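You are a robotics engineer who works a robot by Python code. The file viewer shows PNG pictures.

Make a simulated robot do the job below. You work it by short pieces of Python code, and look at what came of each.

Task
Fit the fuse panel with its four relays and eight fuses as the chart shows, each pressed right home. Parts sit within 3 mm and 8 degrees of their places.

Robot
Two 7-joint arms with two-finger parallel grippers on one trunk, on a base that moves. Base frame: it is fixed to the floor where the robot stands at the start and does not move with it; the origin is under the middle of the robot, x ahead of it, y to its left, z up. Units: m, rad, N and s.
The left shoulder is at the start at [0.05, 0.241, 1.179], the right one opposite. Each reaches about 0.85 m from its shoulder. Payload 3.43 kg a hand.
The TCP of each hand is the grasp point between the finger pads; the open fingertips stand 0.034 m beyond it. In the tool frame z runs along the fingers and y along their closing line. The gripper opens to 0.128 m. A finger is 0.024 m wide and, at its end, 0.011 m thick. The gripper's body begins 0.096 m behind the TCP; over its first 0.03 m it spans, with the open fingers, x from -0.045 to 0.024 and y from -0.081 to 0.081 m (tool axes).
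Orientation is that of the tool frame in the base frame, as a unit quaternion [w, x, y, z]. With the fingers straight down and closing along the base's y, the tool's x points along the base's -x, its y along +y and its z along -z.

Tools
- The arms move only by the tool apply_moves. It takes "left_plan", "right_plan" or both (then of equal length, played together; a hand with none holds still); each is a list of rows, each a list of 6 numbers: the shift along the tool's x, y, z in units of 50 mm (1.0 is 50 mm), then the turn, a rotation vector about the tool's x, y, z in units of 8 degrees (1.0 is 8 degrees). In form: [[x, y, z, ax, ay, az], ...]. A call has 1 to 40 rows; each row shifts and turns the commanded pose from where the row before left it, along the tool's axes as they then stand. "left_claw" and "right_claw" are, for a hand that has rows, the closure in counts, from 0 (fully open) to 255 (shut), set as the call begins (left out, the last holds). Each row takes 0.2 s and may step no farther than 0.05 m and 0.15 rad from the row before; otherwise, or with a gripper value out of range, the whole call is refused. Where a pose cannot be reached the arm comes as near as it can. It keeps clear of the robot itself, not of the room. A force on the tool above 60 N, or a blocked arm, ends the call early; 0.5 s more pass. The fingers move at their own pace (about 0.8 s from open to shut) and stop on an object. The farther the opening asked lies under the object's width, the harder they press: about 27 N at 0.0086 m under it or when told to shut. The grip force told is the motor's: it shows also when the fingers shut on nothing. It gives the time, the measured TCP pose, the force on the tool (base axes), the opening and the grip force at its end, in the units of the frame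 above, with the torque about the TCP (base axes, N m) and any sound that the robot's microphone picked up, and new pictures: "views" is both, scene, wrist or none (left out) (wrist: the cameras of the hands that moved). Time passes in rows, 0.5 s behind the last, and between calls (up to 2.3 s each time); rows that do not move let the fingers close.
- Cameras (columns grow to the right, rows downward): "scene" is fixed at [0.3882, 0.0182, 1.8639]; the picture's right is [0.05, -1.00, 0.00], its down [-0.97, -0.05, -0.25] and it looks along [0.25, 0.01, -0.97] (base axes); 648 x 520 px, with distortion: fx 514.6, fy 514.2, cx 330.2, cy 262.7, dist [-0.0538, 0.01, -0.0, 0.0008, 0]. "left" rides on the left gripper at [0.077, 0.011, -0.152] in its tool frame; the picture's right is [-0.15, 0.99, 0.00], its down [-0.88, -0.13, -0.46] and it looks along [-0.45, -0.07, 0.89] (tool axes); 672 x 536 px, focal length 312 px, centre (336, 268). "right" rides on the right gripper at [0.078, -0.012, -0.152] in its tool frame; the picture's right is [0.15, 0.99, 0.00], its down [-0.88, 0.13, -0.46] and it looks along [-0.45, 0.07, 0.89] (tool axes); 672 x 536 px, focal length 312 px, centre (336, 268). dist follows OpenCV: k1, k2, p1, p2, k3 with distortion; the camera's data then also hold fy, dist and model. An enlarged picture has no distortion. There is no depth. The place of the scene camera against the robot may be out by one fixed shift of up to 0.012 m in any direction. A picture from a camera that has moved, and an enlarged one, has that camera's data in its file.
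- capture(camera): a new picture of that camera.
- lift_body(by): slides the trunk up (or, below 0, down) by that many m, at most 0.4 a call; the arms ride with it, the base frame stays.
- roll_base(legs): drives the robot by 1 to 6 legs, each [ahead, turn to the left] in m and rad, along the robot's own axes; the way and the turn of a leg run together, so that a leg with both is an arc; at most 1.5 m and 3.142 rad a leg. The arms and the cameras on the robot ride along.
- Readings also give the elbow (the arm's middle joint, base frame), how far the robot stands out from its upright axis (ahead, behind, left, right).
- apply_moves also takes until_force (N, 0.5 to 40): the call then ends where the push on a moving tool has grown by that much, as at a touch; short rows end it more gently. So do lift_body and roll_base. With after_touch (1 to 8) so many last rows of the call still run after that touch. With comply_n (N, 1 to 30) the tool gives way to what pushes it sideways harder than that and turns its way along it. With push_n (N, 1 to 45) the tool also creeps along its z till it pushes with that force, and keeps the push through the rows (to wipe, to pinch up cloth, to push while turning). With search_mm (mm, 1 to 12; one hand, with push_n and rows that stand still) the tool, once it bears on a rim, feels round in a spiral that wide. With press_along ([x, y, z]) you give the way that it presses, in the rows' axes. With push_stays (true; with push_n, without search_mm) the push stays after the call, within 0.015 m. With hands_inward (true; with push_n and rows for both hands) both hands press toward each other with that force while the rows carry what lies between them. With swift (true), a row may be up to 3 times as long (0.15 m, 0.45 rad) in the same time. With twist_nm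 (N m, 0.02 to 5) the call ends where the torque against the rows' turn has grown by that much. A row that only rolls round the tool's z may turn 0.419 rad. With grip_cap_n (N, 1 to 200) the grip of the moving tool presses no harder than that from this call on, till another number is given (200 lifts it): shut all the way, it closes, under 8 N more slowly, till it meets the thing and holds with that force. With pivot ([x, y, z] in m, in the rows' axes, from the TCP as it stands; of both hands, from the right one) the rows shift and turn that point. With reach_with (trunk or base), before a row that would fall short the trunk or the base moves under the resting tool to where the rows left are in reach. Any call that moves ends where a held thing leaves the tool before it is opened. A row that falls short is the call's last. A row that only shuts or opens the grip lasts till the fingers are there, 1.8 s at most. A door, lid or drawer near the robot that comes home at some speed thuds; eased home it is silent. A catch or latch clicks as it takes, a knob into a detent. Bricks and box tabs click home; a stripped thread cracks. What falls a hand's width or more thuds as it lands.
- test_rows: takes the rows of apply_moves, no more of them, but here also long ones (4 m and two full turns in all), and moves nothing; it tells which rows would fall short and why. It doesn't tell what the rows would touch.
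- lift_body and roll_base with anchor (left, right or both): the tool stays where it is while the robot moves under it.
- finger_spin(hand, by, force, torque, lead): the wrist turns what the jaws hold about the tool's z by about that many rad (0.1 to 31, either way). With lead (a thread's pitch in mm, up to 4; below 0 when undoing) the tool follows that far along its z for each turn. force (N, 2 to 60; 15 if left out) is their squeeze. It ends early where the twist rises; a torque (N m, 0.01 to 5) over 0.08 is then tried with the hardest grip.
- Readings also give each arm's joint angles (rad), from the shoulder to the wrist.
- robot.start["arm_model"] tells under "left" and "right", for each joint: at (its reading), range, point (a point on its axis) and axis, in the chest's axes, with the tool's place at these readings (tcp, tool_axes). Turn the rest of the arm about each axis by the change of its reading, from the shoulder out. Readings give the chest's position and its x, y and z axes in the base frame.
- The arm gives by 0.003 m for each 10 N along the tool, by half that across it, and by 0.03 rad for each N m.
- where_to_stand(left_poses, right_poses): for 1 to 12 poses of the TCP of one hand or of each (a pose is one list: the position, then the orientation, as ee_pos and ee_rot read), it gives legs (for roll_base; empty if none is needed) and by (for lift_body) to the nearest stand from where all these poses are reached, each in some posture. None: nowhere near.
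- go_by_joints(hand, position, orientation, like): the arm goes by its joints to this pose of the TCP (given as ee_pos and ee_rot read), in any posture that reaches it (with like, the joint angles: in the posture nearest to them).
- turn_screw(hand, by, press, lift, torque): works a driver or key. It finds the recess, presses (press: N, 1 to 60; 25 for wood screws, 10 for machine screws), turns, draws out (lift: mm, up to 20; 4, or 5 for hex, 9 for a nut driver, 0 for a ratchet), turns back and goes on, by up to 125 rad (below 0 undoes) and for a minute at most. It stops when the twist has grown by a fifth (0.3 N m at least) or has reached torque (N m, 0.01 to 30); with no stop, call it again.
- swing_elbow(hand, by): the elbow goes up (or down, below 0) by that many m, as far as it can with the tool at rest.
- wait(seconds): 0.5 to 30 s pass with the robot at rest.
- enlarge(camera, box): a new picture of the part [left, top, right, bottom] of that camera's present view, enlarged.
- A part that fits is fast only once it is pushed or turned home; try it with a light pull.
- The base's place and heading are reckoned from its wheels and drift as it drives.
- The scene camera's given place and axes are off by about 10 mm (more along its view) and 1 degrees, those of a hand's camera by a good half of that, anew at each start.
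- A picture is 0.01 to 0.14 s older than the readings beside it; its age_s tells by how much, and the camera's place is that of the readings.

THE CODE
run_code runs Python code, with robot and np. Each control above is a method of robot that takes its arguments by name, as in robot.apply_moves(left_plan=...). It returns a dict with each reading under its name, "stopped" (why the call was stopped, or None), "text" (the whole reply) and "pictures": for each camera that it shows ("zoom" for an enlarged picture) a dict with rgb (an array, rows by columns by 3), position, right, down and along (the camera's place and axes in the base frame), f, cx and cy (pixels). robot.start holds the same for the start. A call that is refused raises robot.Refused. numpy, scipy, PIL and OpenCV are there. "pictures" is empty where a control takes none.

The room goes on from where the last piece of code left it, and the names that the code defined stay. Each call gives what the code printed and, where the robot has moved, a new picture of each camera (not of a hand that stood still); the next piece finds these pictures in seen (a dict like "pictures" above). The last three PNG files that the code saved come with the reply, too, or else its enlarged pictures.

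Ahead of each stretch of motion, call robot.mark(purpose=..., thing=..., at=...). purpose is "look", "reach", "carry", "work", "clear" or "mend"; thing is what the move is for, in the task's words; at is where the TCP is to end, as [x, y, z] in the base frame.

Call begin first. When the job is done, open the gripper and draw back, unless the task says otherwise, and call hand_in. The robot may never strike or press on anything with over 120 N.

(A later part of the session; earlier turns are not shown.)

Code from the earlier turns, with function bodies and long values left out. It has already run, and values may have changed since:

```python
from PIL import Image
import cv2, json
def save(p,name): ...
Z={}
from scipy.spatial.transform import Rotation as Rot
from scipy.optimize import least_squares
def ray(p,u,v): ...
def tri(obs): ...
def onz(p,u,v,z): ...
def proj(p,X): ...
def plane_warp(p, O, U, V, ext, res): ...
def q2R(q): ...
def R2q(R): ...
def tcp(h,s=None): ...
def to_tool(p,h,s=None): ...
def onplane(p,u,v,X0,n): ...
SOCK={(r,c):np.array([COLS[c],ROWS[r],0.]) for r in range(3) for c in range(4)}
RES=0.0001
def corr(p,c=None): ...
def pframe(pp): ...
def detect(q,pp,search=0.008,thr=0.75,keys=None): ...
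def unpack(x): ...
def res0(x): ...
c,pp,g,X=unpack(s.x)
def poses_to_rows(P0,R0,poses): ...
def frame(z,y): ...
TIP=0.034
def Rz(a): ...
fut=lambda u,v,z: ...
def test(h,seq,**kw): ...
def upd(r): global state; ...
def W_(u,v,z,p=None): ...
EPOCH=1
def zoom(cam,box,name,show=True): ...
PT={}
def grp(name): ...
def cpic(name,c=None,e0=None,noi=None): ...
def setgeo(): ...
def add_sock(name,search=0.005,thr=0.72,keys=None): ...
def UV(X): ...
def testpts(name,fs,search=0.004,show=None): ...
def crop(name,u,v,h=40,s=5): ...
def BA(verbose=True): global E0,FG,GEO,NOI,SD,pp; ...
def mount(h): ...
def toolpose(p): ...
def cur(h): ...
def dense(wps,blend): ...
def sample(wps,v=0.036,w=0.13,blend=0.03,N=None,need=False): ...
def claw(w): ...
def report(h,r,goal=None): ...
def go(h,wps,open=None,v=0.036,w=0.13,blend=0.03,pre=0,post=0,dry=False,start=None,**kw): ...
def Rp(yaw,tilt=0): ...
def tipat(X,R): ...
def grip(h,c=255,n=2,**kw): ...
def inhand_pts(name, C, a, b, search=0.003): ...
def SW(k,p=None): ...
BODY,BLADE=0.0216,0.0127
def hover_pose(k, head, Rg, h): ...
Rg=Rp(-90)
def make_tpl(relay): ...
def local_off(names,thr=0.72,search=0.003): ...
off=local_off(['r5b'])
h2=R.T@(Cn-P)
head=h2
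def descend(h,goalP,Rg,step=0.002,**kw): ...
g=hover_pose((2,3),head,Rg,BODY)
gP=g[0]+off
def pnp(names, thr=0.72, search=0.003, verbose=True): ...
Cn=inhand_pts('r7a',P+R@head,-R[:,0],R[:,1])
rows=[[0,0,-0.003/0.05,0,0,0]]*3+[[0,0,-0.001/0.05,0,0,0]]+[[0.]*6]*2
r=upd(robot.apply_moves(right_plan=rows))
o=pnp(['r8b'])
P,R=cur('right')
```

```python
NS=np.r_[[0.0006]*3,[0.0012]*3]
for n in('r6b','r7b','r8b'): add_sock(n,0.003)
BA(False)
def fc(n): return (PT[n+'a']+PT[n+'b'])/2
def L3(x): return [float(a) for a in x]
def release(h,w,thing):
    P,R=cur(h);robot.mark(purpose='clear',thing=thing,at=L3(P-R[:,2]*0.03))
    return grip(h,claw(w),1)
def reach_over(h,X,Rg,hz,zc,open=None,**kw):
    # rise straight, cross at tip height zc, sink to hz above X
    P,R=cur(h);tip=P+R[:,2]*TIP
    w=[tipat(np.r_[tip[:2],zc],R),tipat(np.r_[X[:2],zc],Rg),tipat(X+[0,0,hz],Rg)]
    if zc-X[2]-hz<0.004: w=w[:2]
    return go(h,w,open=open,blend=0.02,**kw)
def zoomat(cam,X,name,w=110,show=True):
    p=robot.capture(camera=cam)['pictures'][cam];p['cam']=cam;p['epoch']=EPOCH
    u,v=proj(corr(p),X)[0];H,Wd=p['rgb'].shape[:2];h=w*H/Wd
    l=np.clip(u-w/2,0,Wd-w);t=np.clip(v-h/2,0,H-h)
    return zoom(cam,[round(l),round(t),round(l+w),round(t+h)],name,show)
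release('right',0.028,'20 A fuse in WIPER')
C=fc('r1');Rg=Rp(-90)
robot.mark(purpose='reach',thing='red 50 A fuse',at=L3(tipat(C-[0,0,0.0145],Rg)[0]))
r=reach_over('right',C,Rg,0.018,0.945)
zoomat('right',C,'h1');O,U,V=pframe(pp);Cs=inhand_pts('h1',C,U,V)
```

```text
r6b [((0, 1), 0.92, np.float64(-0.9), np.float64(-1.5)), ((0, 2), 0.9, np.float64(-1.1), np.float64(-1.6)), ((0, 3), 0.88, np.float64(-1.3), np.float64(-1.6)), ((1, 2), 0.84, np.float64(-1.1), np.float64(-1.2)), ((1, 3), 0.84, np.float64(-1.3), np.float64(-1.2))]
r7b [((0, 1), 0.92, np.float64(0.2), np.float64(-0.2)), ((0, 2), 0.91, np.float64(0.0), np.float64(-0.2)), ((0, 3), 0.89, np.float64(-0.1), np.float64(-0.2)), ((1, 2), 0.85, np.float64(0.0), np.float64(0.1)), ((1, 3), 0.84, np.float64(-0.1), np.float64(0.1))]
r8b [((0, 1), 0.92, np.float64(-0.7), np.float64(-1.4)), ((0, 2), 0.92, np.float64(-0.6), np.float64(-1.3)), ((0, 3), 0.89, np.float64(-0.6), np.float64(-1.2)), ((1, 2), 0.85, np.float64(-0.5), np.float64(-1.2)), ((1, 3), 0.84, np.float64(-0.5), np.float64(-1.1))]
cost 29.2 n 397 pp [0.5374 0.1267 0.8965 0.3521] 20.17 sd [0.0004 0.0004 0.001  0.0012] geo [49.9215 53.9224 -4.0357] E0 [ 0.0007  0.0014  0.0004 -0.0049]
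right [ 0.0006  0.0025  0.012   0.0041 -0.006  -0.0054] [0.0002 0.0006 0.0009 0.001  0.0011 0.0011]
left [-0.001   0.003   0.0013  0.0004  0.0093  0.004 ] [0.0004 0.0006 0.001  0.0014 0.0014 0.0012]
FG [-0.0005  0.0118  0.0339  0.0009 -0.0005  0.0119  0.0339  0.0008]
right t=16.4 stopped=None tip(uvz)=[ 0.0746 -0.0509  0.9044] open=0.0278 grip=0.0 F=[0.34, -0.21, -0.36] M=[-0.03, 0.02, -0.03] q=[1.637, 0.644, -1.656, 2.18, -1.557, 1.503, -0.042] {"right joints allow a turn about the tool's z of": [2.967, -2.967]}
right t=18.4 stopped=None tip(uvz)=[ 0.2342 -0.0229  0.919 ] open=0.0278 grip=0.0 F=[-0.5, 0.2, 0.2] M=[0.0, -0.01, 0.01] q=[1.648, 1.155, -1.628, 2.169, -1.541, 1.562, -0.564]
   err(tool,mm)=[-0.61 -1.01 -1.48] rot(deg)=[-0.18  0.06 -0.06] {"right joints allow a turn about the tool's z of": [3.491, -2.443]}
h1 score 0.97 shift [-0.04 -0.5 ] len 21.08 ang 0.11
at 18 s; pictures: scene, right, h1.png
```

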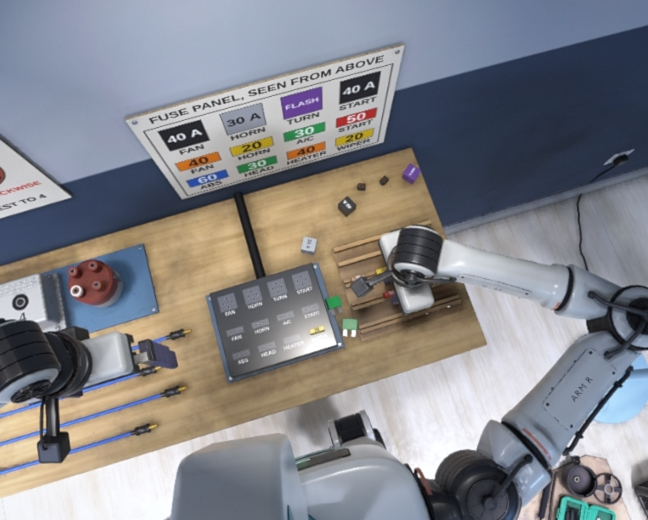

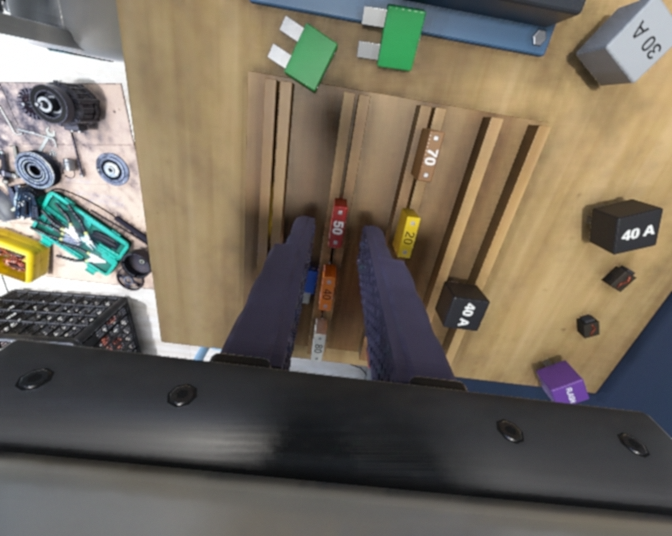

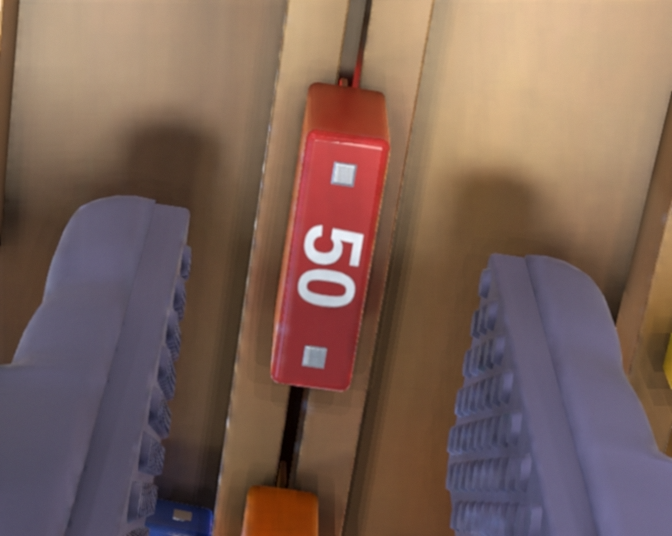

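```python
zoom('right',[565,0,672,90],'v1_grey',False);zoom('right',[570,180,672,265],'v1_k1',False);zoom('right',[410,260,515,345],'v1_k2',False);zoom('right',[515,340,620,425],'v1_fl',False);zoom('right',[255,0,440,110],'v1_g',False)
zoom('right',[360,180,470,270],'h1b',False);testpts('h1b',['y2'],0.003);testpts('h1',['r1'],0.003)
def take_fuse(Cs,Rg,nm):
    g=tipat(Cs-[0,0,0.0145],Rg)
    go('right',[tipat(Cs+[0,0,0.008],Rg),g],v=0.02,blend=0.005)
    grip('right')
    P,R=cur('right');zoom('right',[285,195,395,283],nm,False)
    O,U,V=pframe(pp);Cn=inhand_pts(nm,Cs,U,V);head=R.T@(Cn-P);print('head',head);return head
def carry(h,k,head,Rg,thing,gap=0.007,zc=0.03,H=BODY,pins=BLADE,**kw):
    P,R=cur(h)
    robot.mark(purpose='carry',thing=thing,at=L3(hover_pose(k,head,Rg,H)[0]))
    hv=hover_pose(k,head,Rg,H+pins+gap);top=hv[0][2]-gap+zc
    return go(h,[(np.r_[P[:2],top],R),(np.r_[hv[0][:2],top],Rg),hv],blend=[0.02,0.015],**kw)
head=take_fuse(Cs,Rg,'g1')
carry('right',(1,3),head,Rg,'red 50 A fuse to START',zc=0.035)
zoom('right',[285,185,395,283],'p1')
zoom('right',[200,20,520,280],'p1b');o=pnp(['p1b'])
P,R=cur('right');Cn=inhand_pts('p1',P+R@head,-R[:,0],R[:,1]);print(UV(Cn-o),SOCK[(1,3)])
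```

```text
h1b [('y2', 0.93, array([-0.08, -0.21]), np.float64(21.1), np.float64(0.1))]
h1 [('r1', 0.93, array([-0.04, -0.5 ]), np.float64(21.08), np.float64(0.1))]
right t=19.6 stopped=None tip(uvz)=[ 0.2333 -0.0193  0.8833] open=0.0278 grip=0.1 F=[0.0, 0.0, 0.1] M=[0.0, 0.03, 0.0] q=[1.571, 1.147, -1.665, 2.162, -1.627, 1.491, -0.557]
   err(tool,mm)=[0.33 3.06 1.75] rot(deg)=[-0.16 -0.07 -0.09] {"right joints allow a turn about the tool's z of": [3.491, -2.443]}
right t=20.6 stopped=None tip(uvz)=[ 0.2336 -0.0213  0.8824] open=0.0079 grip=27.1 F=[0.16, -0.08, -0.13] M=[-0.02, 0.05, -0.03] q=[1.571, 1.143, -1.665, 2.154, -1.618, 1.492, -0.564] {"right joints allow a turn about the tool's z of": [3.491, -2.443]}
g1 score 0.96 shift [-0.08  1.19] len 20.89 ang -0.01
head [ 0.0001 -0.0001  0.0168]
right t=22.8 stopped=None tip(uvz)=[ 0.0749 -0.0042  0.9202] open=0.0079 grip=27.1 F=[0.4, 0.4, -0.1] M=[0.01, -0.06, 0.0] q=[1.667, 0.616, -1.628, 2.014, -1.506, 1.536, -0.182]
   err(tool,mm)=[ 0.13 -0.4   0.4 ] rot(deg)=[-0.21 -0.11 -0.06] {"right joints allow a turn about the tool's z of": [3.142, -2.793]}
panel shift uvz mm [-0.24  0.21 -0.92] n 3 rms 0.16
p1 score 0.86 shift [-0.04 -0.03] len 20.84 ang -0.02
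[ 0.075  -0.0046  0.9383] [ 0.0749 -0.004   0.    ]
at 23 s; pictures: scene, right, p1.png, p1b.png
```

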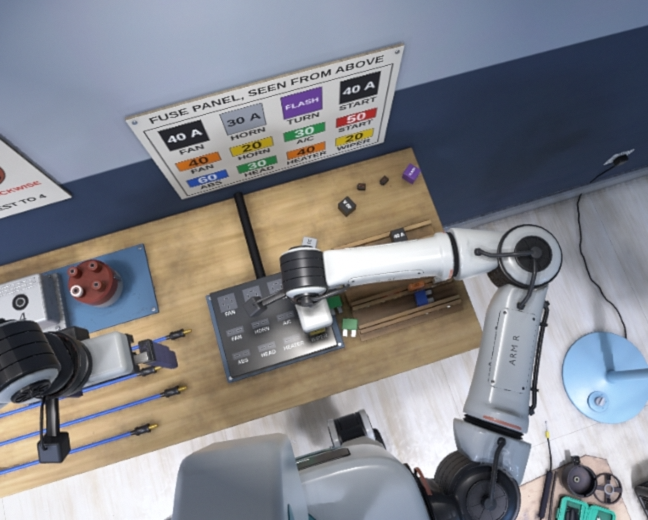

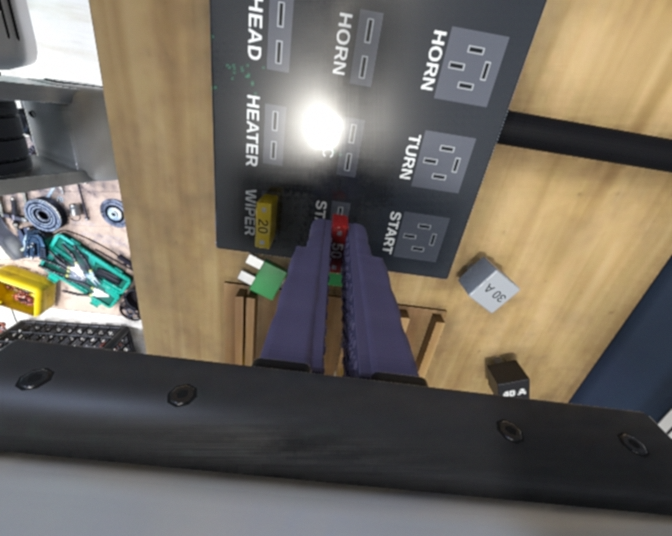

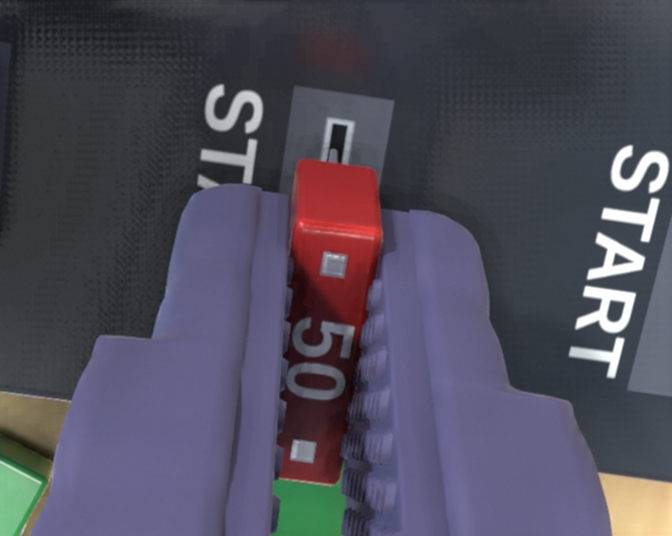

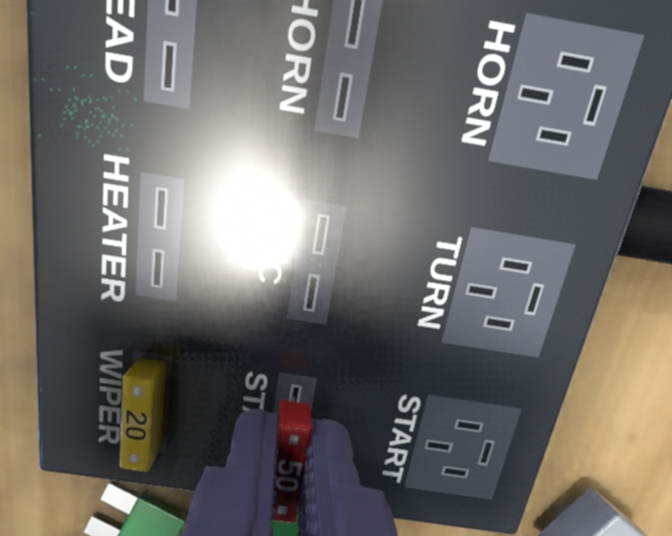

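```python
def start_in(h,k,head,Rg,o,thing,H=BODY,left=0.006,f=4):
    g=hover_pose(k,head,Rg,H)
    robot.mark(purpose='work',thing=thing,at=L3(g[0]+o))
    return descend(h,g[0]+o+[0,0,left],Rg,step=0.003,until_force=f)
def state_at(h,k,head,Rg,nm,box,H=BODY):
    zoom(h,box,nm,False);o=pnp([nm]);P,R=cur(h);X=UV(P+R@head-o)-np.r_[SOCK[k][:2],pp[2]+H]
    print('head minus home (u,v,z) mm',(X*1e3).round(2));return X
def press(h,dist,f=30,step=0.003):
    P,R=cur(h);d=R.T@[0,0,-1.];n=int(np.ceil(dist/step))
    r=upd(robot.apply_moves(**{h+'_plan':[L3(np.r_[d*dist/n/0.05,0,0,0])]*n+[[0.]*6]*0},until_force=f));report(h,r);return r
def pull(h,thing,F0,want=3.5,k=2330.):
    P,R=cur(h);d=R.T@[0,0,1.];dist=(F0+want)/k
    robot.mark(purpose='work',thing='light pull on the '+thing,at=L3(P))
    fr=[0.35,0.35,0.2,0.1] if dist>0.004 else [0.6,0.4]
    r=upd(robot.apply_moves(**{h+'_plan':[L3(np.r_[d*dist*a/0.05,0,0,0]) for a in fr]+[[0.]*6]*2}));report(h,r);return r
head=R.T@(Cn-P)
r=start_in('right',(1,3),head,Rg,o,'press the 50 A fuse home in START')
X=state_at('right',(1,3),head,Rg,'s1',[230,10,560,290])
if X[2]<0.009:
    r=press('right',X[2]+0.0095)
    X=state_at('right',(1,3),head,Rg,'s2',[230,10,560,290])
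```

```text
right t=24.6 stopped=stopped in row 6 (right hand): the force on the tool changed by as much as was asked; the commanded pose now lies on the row's line, as far along as the tool got tip(uvz)=[ 0.0737 -0.0038  0.9092] open=0.0079 grip=26.7 F=[-0.5, -0.2, -1.7] M=[-0.02, 0.01, 0.01] q=[1.644, 0.613, -1.642, 2.011, -1.534, 1.52, -0.18] {"right joints allow a turn about the tool's z of": [3.142, -2.793], 'stopped in row 6 (right hand)': "the force on the tool changed by as much as was asked; the commanded pose now lies on the row's line, as far along as the tool got"}
panel shift uvz mm [-0.77  0.11  0.12] n 3 rms 0.05
head minus home (u,v,z) mm [-0.64 -0.02  8.21]
right t=26.1 stopped=None tip(uvz)=[ 0.0743 -0.0023  0.9014] open=0.0079 grip=26.9 F=[-0.6, -3.2, 19.5] M=[-0.07, 0.11, -0.01] q=[1.625, 0.613, -1.651, 2.009, -1.557, 1.506, -0.18] {"right joints allow a turn about the tool's z of": [3.142, -2.793], 'heard': 'snap'}
panel shift uvz mm [-0.14  1.57  0.21] n 3 rms 0.03
head minus home (u,v,z) mm [-0.56 -0.12  0.33]
at 26 s; pictures: scene, right, 145_zoom.png, 150_zoom.png
```

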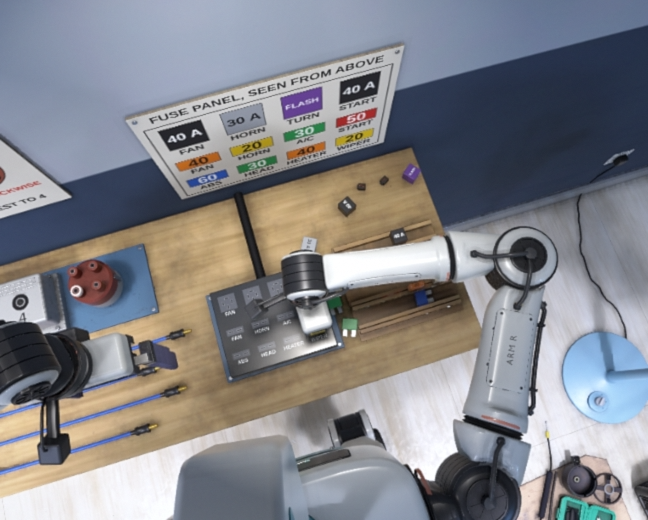

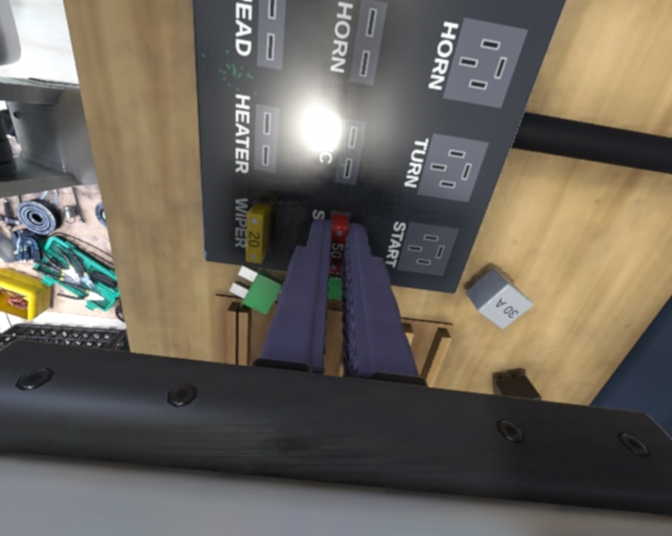

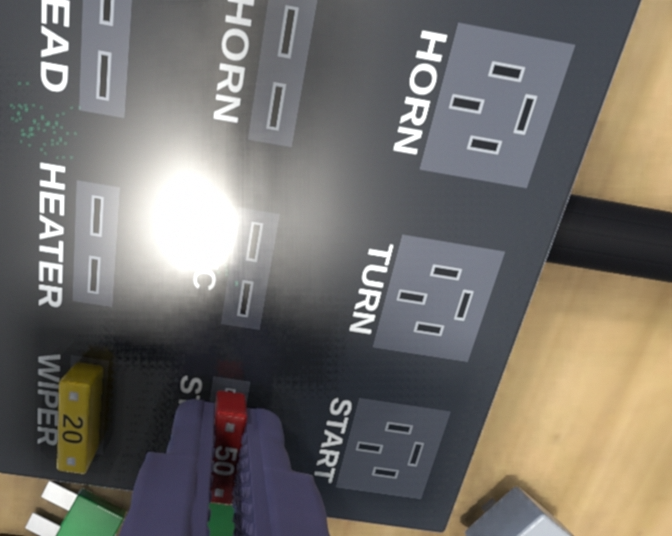

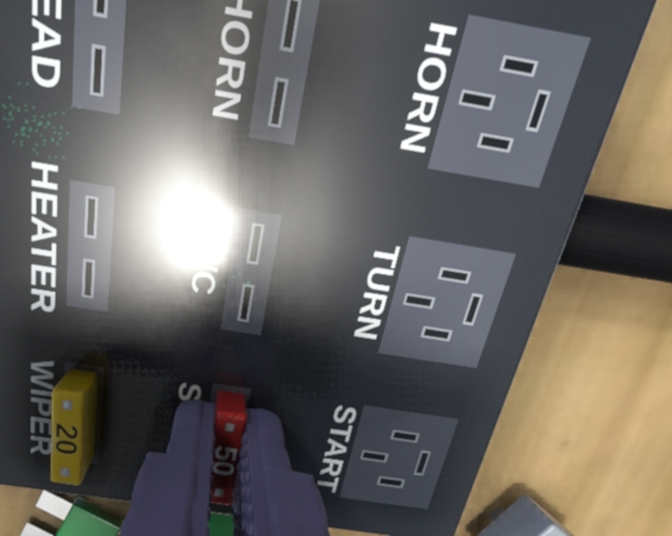

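```python
r=pull('right','50 A fuse in START',19.5)
X=state_at('right',(1,3),head,Rg,'s3',[230,10,560,290])
zoom('right',[440,240,550,330],'v2_grey',False)
zoom('scene',[290,225,335,265],'vs_grey',False);zoom('scene',[325,185,370,225],'vs_k1',False);zoom('scene',[378,217,423,257],'vs_k2',False);zoom('scene',[388,153,433,193],'vs_fl',False)
def mosaic(names,fn='a.png',n=2,size=(672,536)):
    ims=[cv2.resize(Z[k]['rgb'] if isinstance(k,str) else k,size) for k in names]
    while len(ims)%n: ims.append(ims[0]*0)
    Image.fromarray(np.vstack([np.hstack(ims[i:i+n]) for i in range(0,len(ims),n)])).save(fn)
mosaic(['v1_grey','v1_k1','v1_k2','v1_fl'],'a.png');mosaic(['vs_grey','vs_k1','vs_k2','vs_fl'],'b.png',size=(648,520));mosaic(['r1s','v2_grey'],'c.png')
```

```text
right t=27.4 stopped=None tip(uvz)=[ 0.0749 -0.004   0.9024] open=0.0079 grip=26.3 F=[0.2, -0.25, -0.58] M=[0.1, 0.02, -0.01] q=[1.627, 0.614, -1.649, 2.012, -1.553, 1.508, -0.18] {"right joints allow a turn about the tool's z of": [3.142, -2.793]}
panel shift uvz mm [ 0.49 -0.01  0.98] n 3 rms 0.09
head minus home (u,v,z) mm [-0.61 -0.07  0.52]
at 27 s; pictures: scene, a.png, b.png, c.png
```

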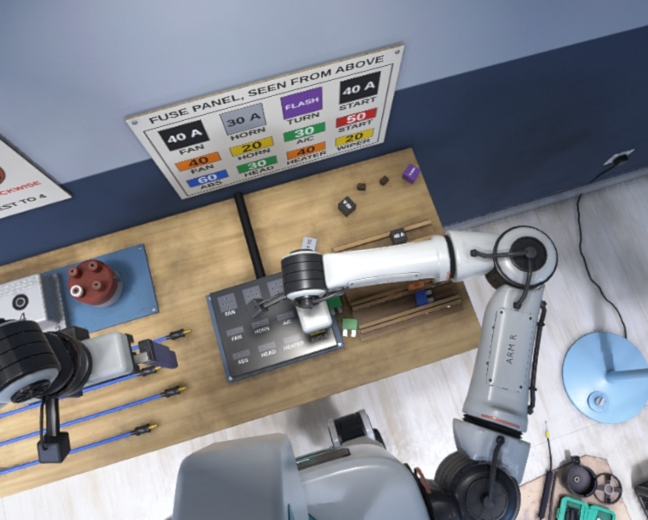

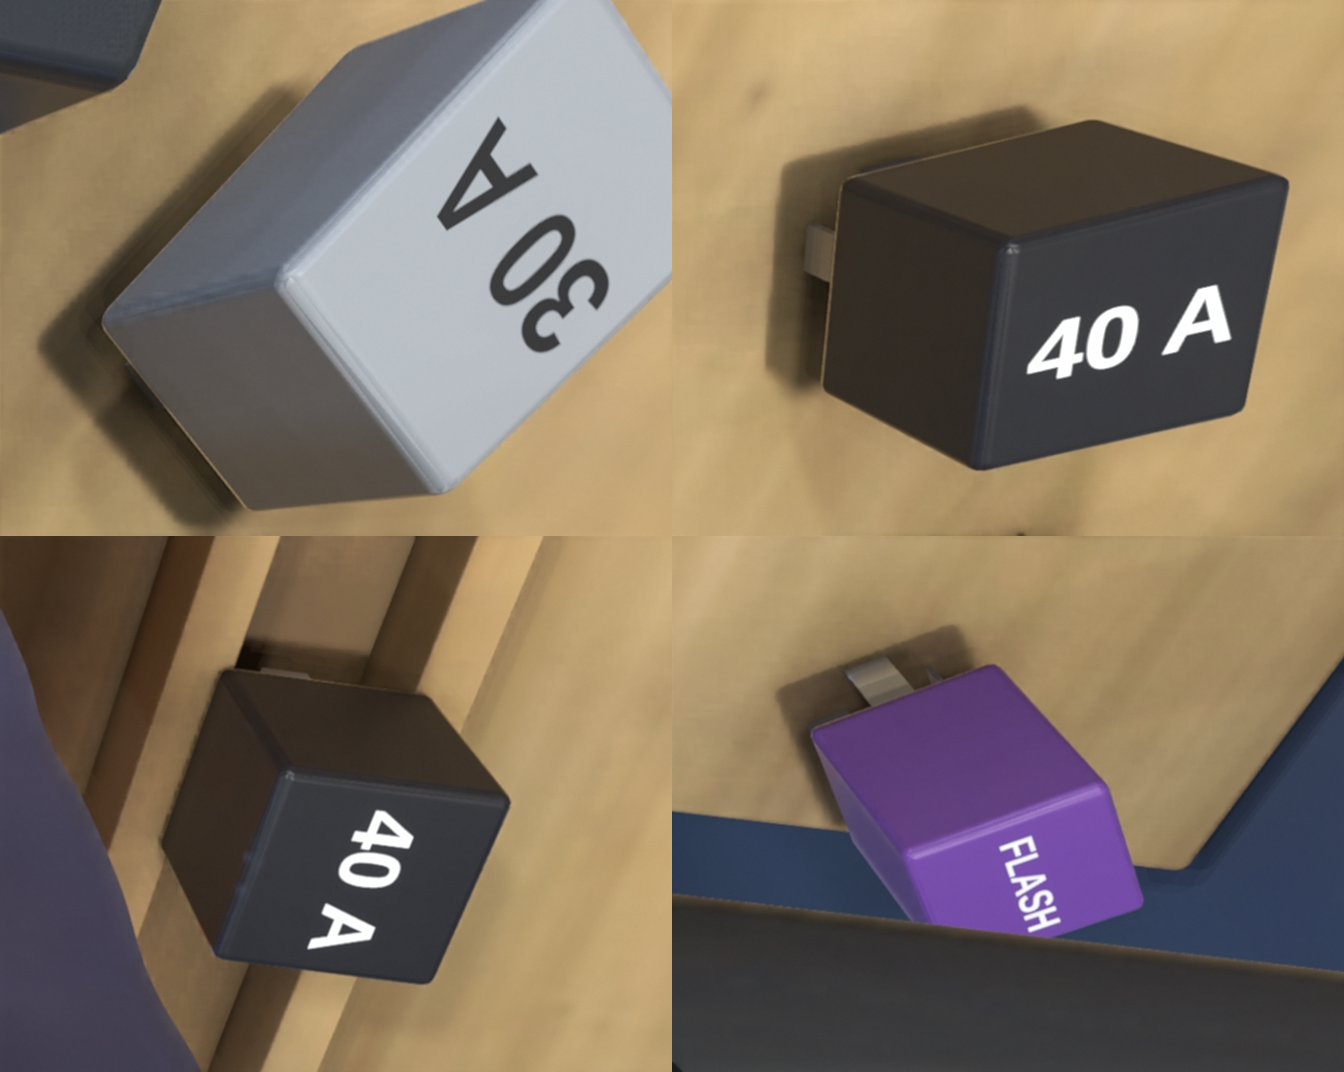

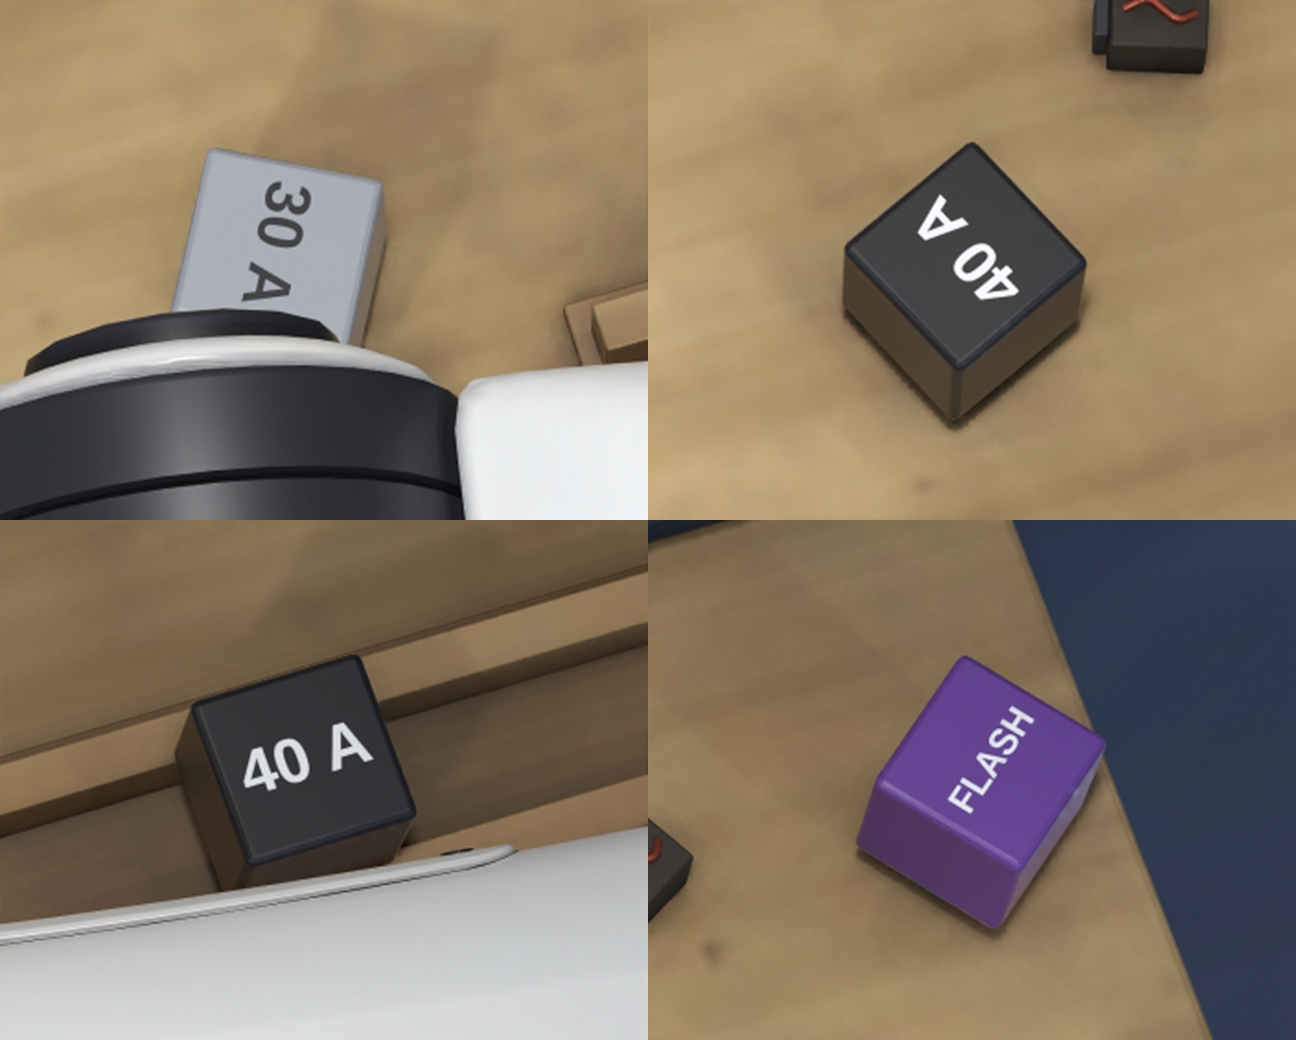

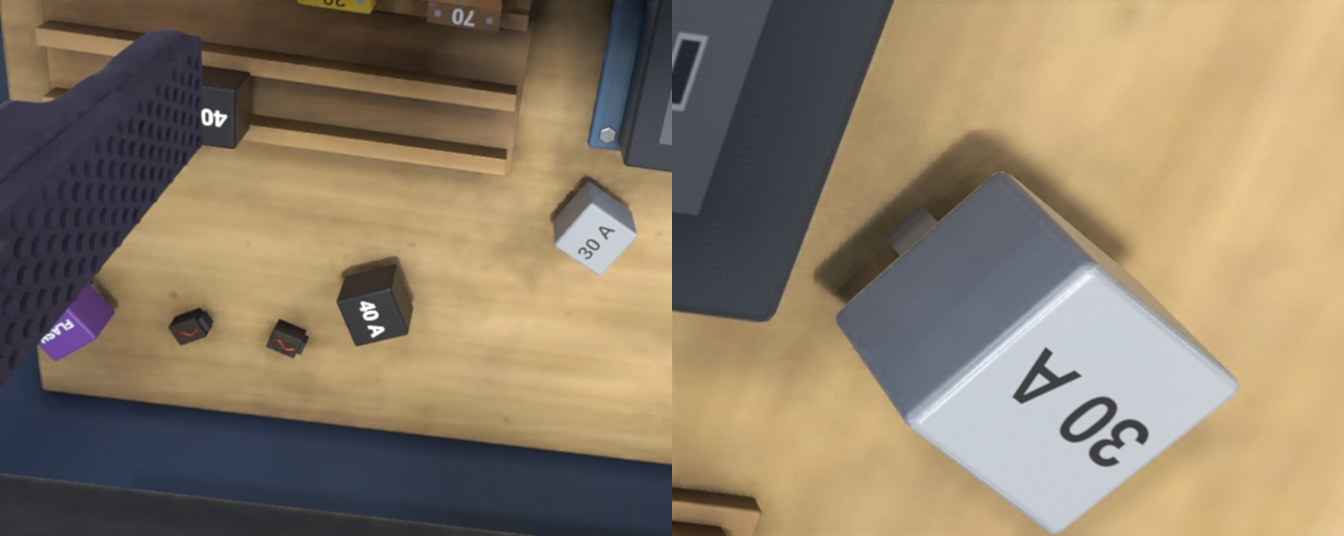

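```python
NS=np.r_[[0.0008]*3,[0.0012]*3]
add_sock('s3',0.003);add_sock('p1b',0.003)
r=pull('right','50 A fuse in START',-0.6,want=4.2)
X=state_at('right',(1,3),head,Rg,'s4',[230,10,560,290])
BA(False)
CL={'k1':[('vs_k1',1,1,0,196,247),('vs_k1',1,-1,0,324,142),('vs_k1',-1,-1,0,438,264),('vs_k1',-1,1,0,310,367),('v1_k1',1,1,0,617,178),('v1_k1',1,-1,0,571,413),('v1_k1',-1,-1,0,305,471),('v1_k1',-1,1,0,336,243),('v1_k1',-1,1,1,171,180),('v1_k1',1,1,1,423,119),('v1_k1',-1,-1,1,150,391)],
'k2':[('v1_k2',-1,1,0,511,264),('v1_k2',1,1,0,432,450),('v1_k2',1,-1,0,215,422),('v1_k2',-1,-1,0,288,238),('v1_k2',-1,-1,1,222,134),('v1_k2',-1,1,1,427,160),('vs_k2',-1,1,0,192,183),('vs_k2',1,1,0,358,135),('vs_k2',1,-1,0,417,295),('vs_k2',-1,-1,0,250,346)],
'fl':[('vs_fl',1,1,0,316,135),('vs_fl',1,-1,0,459,222),('vs_fl',-1,-1,0,371,349),('vs_fl',-1,1,0,228,260),('v1_fl',-1,1,0,433,246),('v1_fl',1,1,0,472,370),('v1_fl',-1,-1,0,236,317),('v1_fl',-1,-1,1,137,196),('v1_fl',-1,1,1,324,128)],
'grey':[('vs_grey',-1,-1,0,211,148),('vs_grey',-1,1,0,384,183),('v2_grey',1,1,0,236,423),('v2_grey',1,-1,0,419,268),('v2_grey',-1,-1,0,568,385),('v2_grey',-1,1,0,385,534),('v2_grey',1,1,1,163,320),('v2_grey',1,-1,1,330,170),('v1_grey',1,1,0,285,278),('v1_grey',-1,1,0,443,494),('v1_grey',1,1,1,101,322),('v1_grey',-1,1,1,248,512),('v1_grey',1,-1,1,353,48)]}
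def Rpan():
    O,U,V=pframe(pp);return np.stack([U,V,[0,0,1.]],1)
REL={}
for n,(u,v,a) in {'k1':(0.2,0.175,115),'k2':(0.285,0.087,0),'fl':(0.35,0.21,43),'grey':(0.108,0.122,-120)}.items():
    def f(x):
        Rr=Rpan()@Rz(x[3]);C=W_(*x[:3])
        return np.concatenate([proj(cpic(k),C+Rr@[sx*x[4]/2,sy*x[5]/2,-sz*x[6]])[0]-[uu,vv] for k,sx,sy,sz,uu,vv in CL[n]])
    s=least_squares(f,[u,v,0.9,np.radians(a),0.028,0.028,0.025],x_scale=0.01)
    REL[n]=s.x;print(n,s.x[:3],np.degrees(s.x[3]).round(1),s.x[4:]*1e3,np.sqrt((s.fun**2).mean()).round(1))
print(UV(PT['rc1']),UV(PT['rc2']),UV(PT['bolt3']))
```

```text
s3 [((0, 1), 0.94, np.float64(0.3), np.float64(0.4)), ((0, 2), 0.88, np.float64(0.6), np.float64(0.3)), ((0, 3), 0.88, np.float64(0.9), np.float64(0.3))]
p1b [((0, 1), 0.93, np.float64(-0.1), np.float64(-0.2)), ((0, 2), 0.86, np.float64(-0.3), np.float64(-0.1)), ((0, 3), 0.88, np.float64(-0.5), np.float64(-0.0))]
right t=28.3 stopped=None tip(uvz)=[ 0.0749 -0.004   0.9024] open=0.0079 grip=27.5 F=[0.08, 0.46, -6.02] M=[0.09, 0.02, -0.03] q=[1.627, 0.614, -1.649, 2.012, -1.552, 1.51, -0.18] {"right joints allow a turn about the tool's z of": [3.142, -2.793]}
panel shift uvz mm [ 0.47 -0.07  0.95] n 3 rms 0.09
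head minus home (u,v,z) mm [-0.62 -0.05  0.55]
cost 29.4 n 435 pp [0.5374 0.1268 0.8966 0.3516] 20.14 sd [0.0004 0.0004 0.0011 0.0012] geo [49.9202 53.9119 -4.0392] E0 [ 0.0007  0.0015  0.0004 -0.0048]
right [ 0.0007  0.0024  0.012   0.0041 -0.0063 -0.005 ] [0.0002 0.0006 0.0009 0.001  0.0011 0.0011]
left [-0.0009  0.0029  0.0013  0.0004  0.0089  0.0044] [0.0004 0.0006 0.001  0.0014 0.0015 0.0012]
FG [-0.0004  0.0118  0.0339  0.0009 -0.0004  0.0119  0.0339  0.0008]
k1 [0.2076 0.1779 0.8958] 113.9 [26.8639 26.9545 23.7433] 0.7
k2 [0.2853 0.0827 0.9029] 0.2 [26.8208 26.9208 24.2071] 1.0
fl [0.3591 0.2081 0.8952] 38.5 [27.0009 27.1229 23.3925] 1.5
grey [0.1096 0.1205 0.8957] -119.0 [26.7025 26.957  23.6334] 1.6
[ 0.3674 -0.0916  0.8605] [ 0.1522 -0.0916  0.863 ] [ 0.1099 -0.0842  0.867 ]
at 28 s; pictures: scene, 167_zoom.png
```

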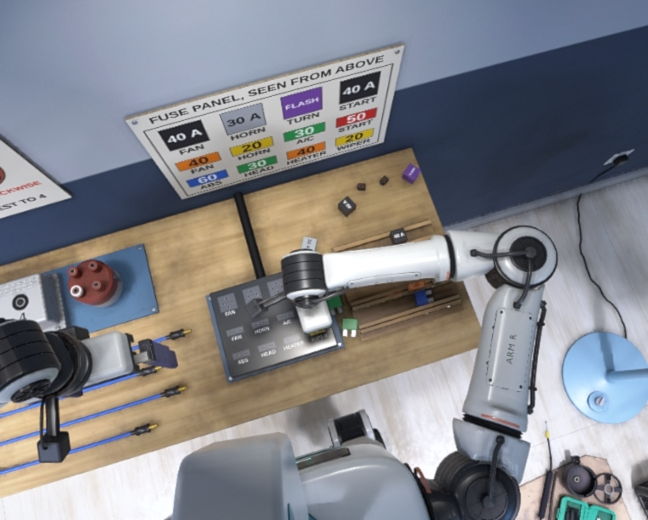

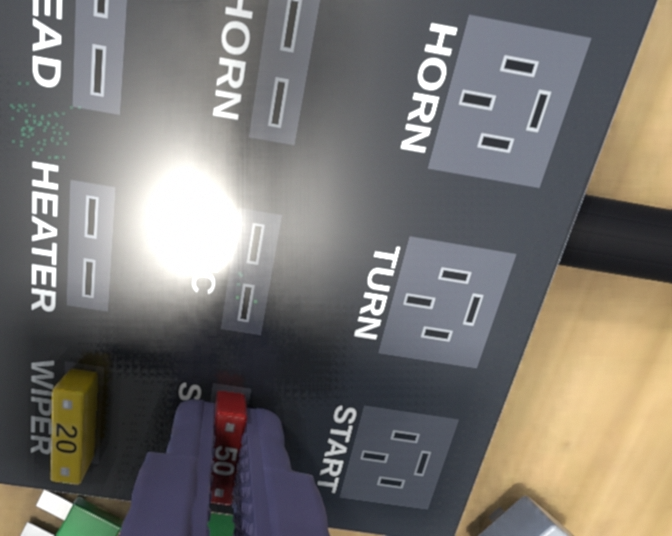

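```python
RH,RPIN,RW=0.025,0.0115,0.028
for n in REL: REL[n][2]+=0.0005
def relpose(n): x=REL[n];return W_(*x[:3]),Rpan()@Rz(x[3])
RT={}
for n,src in {'k1':'vs_k1','k2':'vs_k2','fl':'vs_fl','grey':'v2_grey'}.items():
    C,Rr=relpose(n);im,_,_=plane_warp(cpic(src),C,Rr[:,0],Rr[:,1],(-0.016,0.016-1e-9,-0.016+1e-9,0.016),RES);RT[n]=im
Image.fromarray(np.hstack(list(RT.values()))).save('a.png')
# label templates
LT={}
for k in SOCK:
    dv=-0.0215 if k[0]==0 else -0.0135
    O,U,V=pframe(pp);im,_,_=plane_warp(cpic('z5'),SW(k)+dv*V,U,V,(-0.015,0.015-1e-9,-0.0055+1e-9,0.0055),RES)
    LT[k]=(im.astype(np.float32).mean(2),dv)
Image.fromarray(np.vstack([np.hstack([LT[(r,c)][0] for c in range(4)]) for r in range(3)]).astype(np.uint8)).save('b.png')
def match(q,C,a,b,t,search):
    hv,hu=np.array(t.shape)*RES/2
    cs=proj(q,[C+i*hu*a+j*hv*b for i in(-1,1) for j in(-1,1)]);H,Wd=q['rgb'].shape[:2]
    if cs.min()<0 or cs[:,0].max()>Wd or cs[:,1].max()>H or (C-q['position'])@q['along']<0.03: return None
    im,_,_=plane_warp(q,C,a,b,(-hu-search,hu+search-1e-9,-hv-search+1e-9,hv+search),RES)
    m=cv2.matchTemplate(im.astype(np.float32).mean(2),t,cv2.TM_CCOEFF_NORMED);i,j=np.unravel_index(m.argmax(),m.shape)
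    if i in(0,m.shape[0]-1) or j in(0,m.shape[1]-1): return None
    sub=lambda a,b,c:0.5*(a-c)/(a-2*b+c)
    return float(m[i,j]),(j+sub(*m[i,j-1:j+2]))*RES-search,search-(i+sub(*m[i-1:i+2,j]))*RES
def pnp(names,thr=0.75,search=0.004,verbose=True):
    ob=[];O,U,V=pframe(pp);ns=0
    for n in names:
        q=corr(Z[n]);d=detect(q,pp,search=search,thr=thr);ns+=len(d);ob+=[(q,SW(k),o[0]) for k,o in d.items()]
        for k,(t,dv) in LT.items():
            C=SW(k)+dv*V;m=match(q,C,U,V,t,search)
            if m and m[0]>0.82: ob.append((q,C,proj(q,C+m[1]*U+m[2]*V)[0]))
    P,R=toolpose(Z[names[0]]);c0=P+R[:,2]*0.055
    def f(x):
        Rx=Rot.from_rotvec(x[3:]).as_matrix()
        return np.r_[np.concatenate([proj(q,c0+Rx@(X-c0)+x[:3])[0]-uv for q,X,uv in ob])/0.3,x[:3]/0.0012,x[3:]/0.002]
    s=least_squares(f,np.zeros(6),x_scale=0.001,loss='soft_l1')
    if verbose: print('panel shift uvz mm',(np.array([s.x[:3]@U,s.x[:3]@V,s.x[2]])*1e3).round(2),'rot deg',np.degrees(s.x[3:]).round(2),'n',ns,len(ob)-ns,'rms',round(float(np.sqrt((s.fun[:-6]**2).mean())*0.3),2))
    return s.x[:3]
for n in('r7b','s2','s4'): pnp([n])
def find_relay(name,n,C,Rr,search=0.004):
    q=corr(Z[name]);t=RT[n][100:220,35:285].astype(np.float32).mean(2);best=[]
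    for a in np.arange(-3,3.1,0.5):
        Ra=Rr@Rz(np.radians(a));m=match(q,C,Ra[:,0],Ra[:,1],t,search)
        if m: best.append((m[0],a,C+m[1]*Ra[:,0]+m[2]*Ra[:,1],Ra))
    b=max(best,key=lambda x:x[0]);print('relay',n,'score',round(b[0],2),'dang',b[1],'shift mm',((b[2]-C)*1e3).round(2));return b[2],b[3]
def drawbox(name,C,Rr,dims,fn=None,q=None,col=(0,255,0)):
    q=q or corr(Z[name]);im=np.ascontiguousarray(q['rgb'].copy())
    c=np.array([[sx*dims[0]/2,sy*dims[1]/2,-sz*dims[2]] for sz in(0,1) for sx,sy in((1,1),(1,-1),(-1,-1),(-1,1))])
    uv=proj(q,C+c@Rr.T)-0.5
    for i,j in[(0,1),(1,2),(2,3),(3,0),(4,5),(5,6),(6,7),(7,4),(0,4),(1,5),(2,6),(3,7)]:
        cv2.line(im,tuple((uv[i]*16).astype(int)),tuple((uv[j]*16).astype(int)),col,1,cv2.LINE_AA,4)
    if fn: Image.fromarray(im).save(fn)
    return im
release('right',0.028,'50 A fuse in START')
C,Rr=relpose('k2');Rg=Rp(-90)
robot.mark(purpose='reach',thing='40 A relay in the rack',at=L3(tipat(C-[0,0,0.017],Rg)[0]))
r=reach_over('right',C,Rg,0.018,0.945,open=0.046)
zoomat('right',C,'h2',w=130,show=False);Cs,Rs=find_relay('h2','k2',C,Rr);drawbox('h2',Cs,Rs,(RW,RW,RH),'c.png');
```

```text
panel shift uvz mm [ 0.43  0.69 -0.64] rot deg [0.02 0.01 0.  ] n 5 5 rms 0.17
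panel shift uvz mm [-0.04  1.83 -0.17] rot deg [ 0.02 -0.01  0.03] n 3 4 rms 0.22
panel shift uvz mm [0.49 0.1  0.68] rot deg [ 0.02  0.02 -0.02] n 3 4 rms 0.21
right t=29.5 stopped=None tip(uvz)=[ 0.0748 -0.0038  0.9025] open=0.0281 grip=0.0 F=[-0.24, -0.2, -0.07] M=[0.02, -0.02, -0.01] q=[1.625, 0.614, -1.649, 2.011, -1.553, 1.51, -0.18] {"right joints allow a turn about the tool's z of": [3.142, -2.793]}
right t=32.0 stopped=None tip(uvz)=[0.287  0.0844 0.9236] open=0.0458 grip=0.0 F=[0.4, -0.3, 0.5] M=[0.02, 0.02, 0.01] q=[1.641, 1.016, -1.614, 1.693, -1.534, 1.587, -0.901]
   err(tool,mm)=[-1.57  1.85 -2.17] rot(deg)=[ 0.24 -0.16 -0.11] {"right joints allow a turn about the tool's z of": [3.84, -2.094]}
relay k2 score 0.96 dang 0.0 shift mm [ 1.73 -1.3   0.  ]
at 32 s; pictures: scene, right, a.png, b.png, c.png
```

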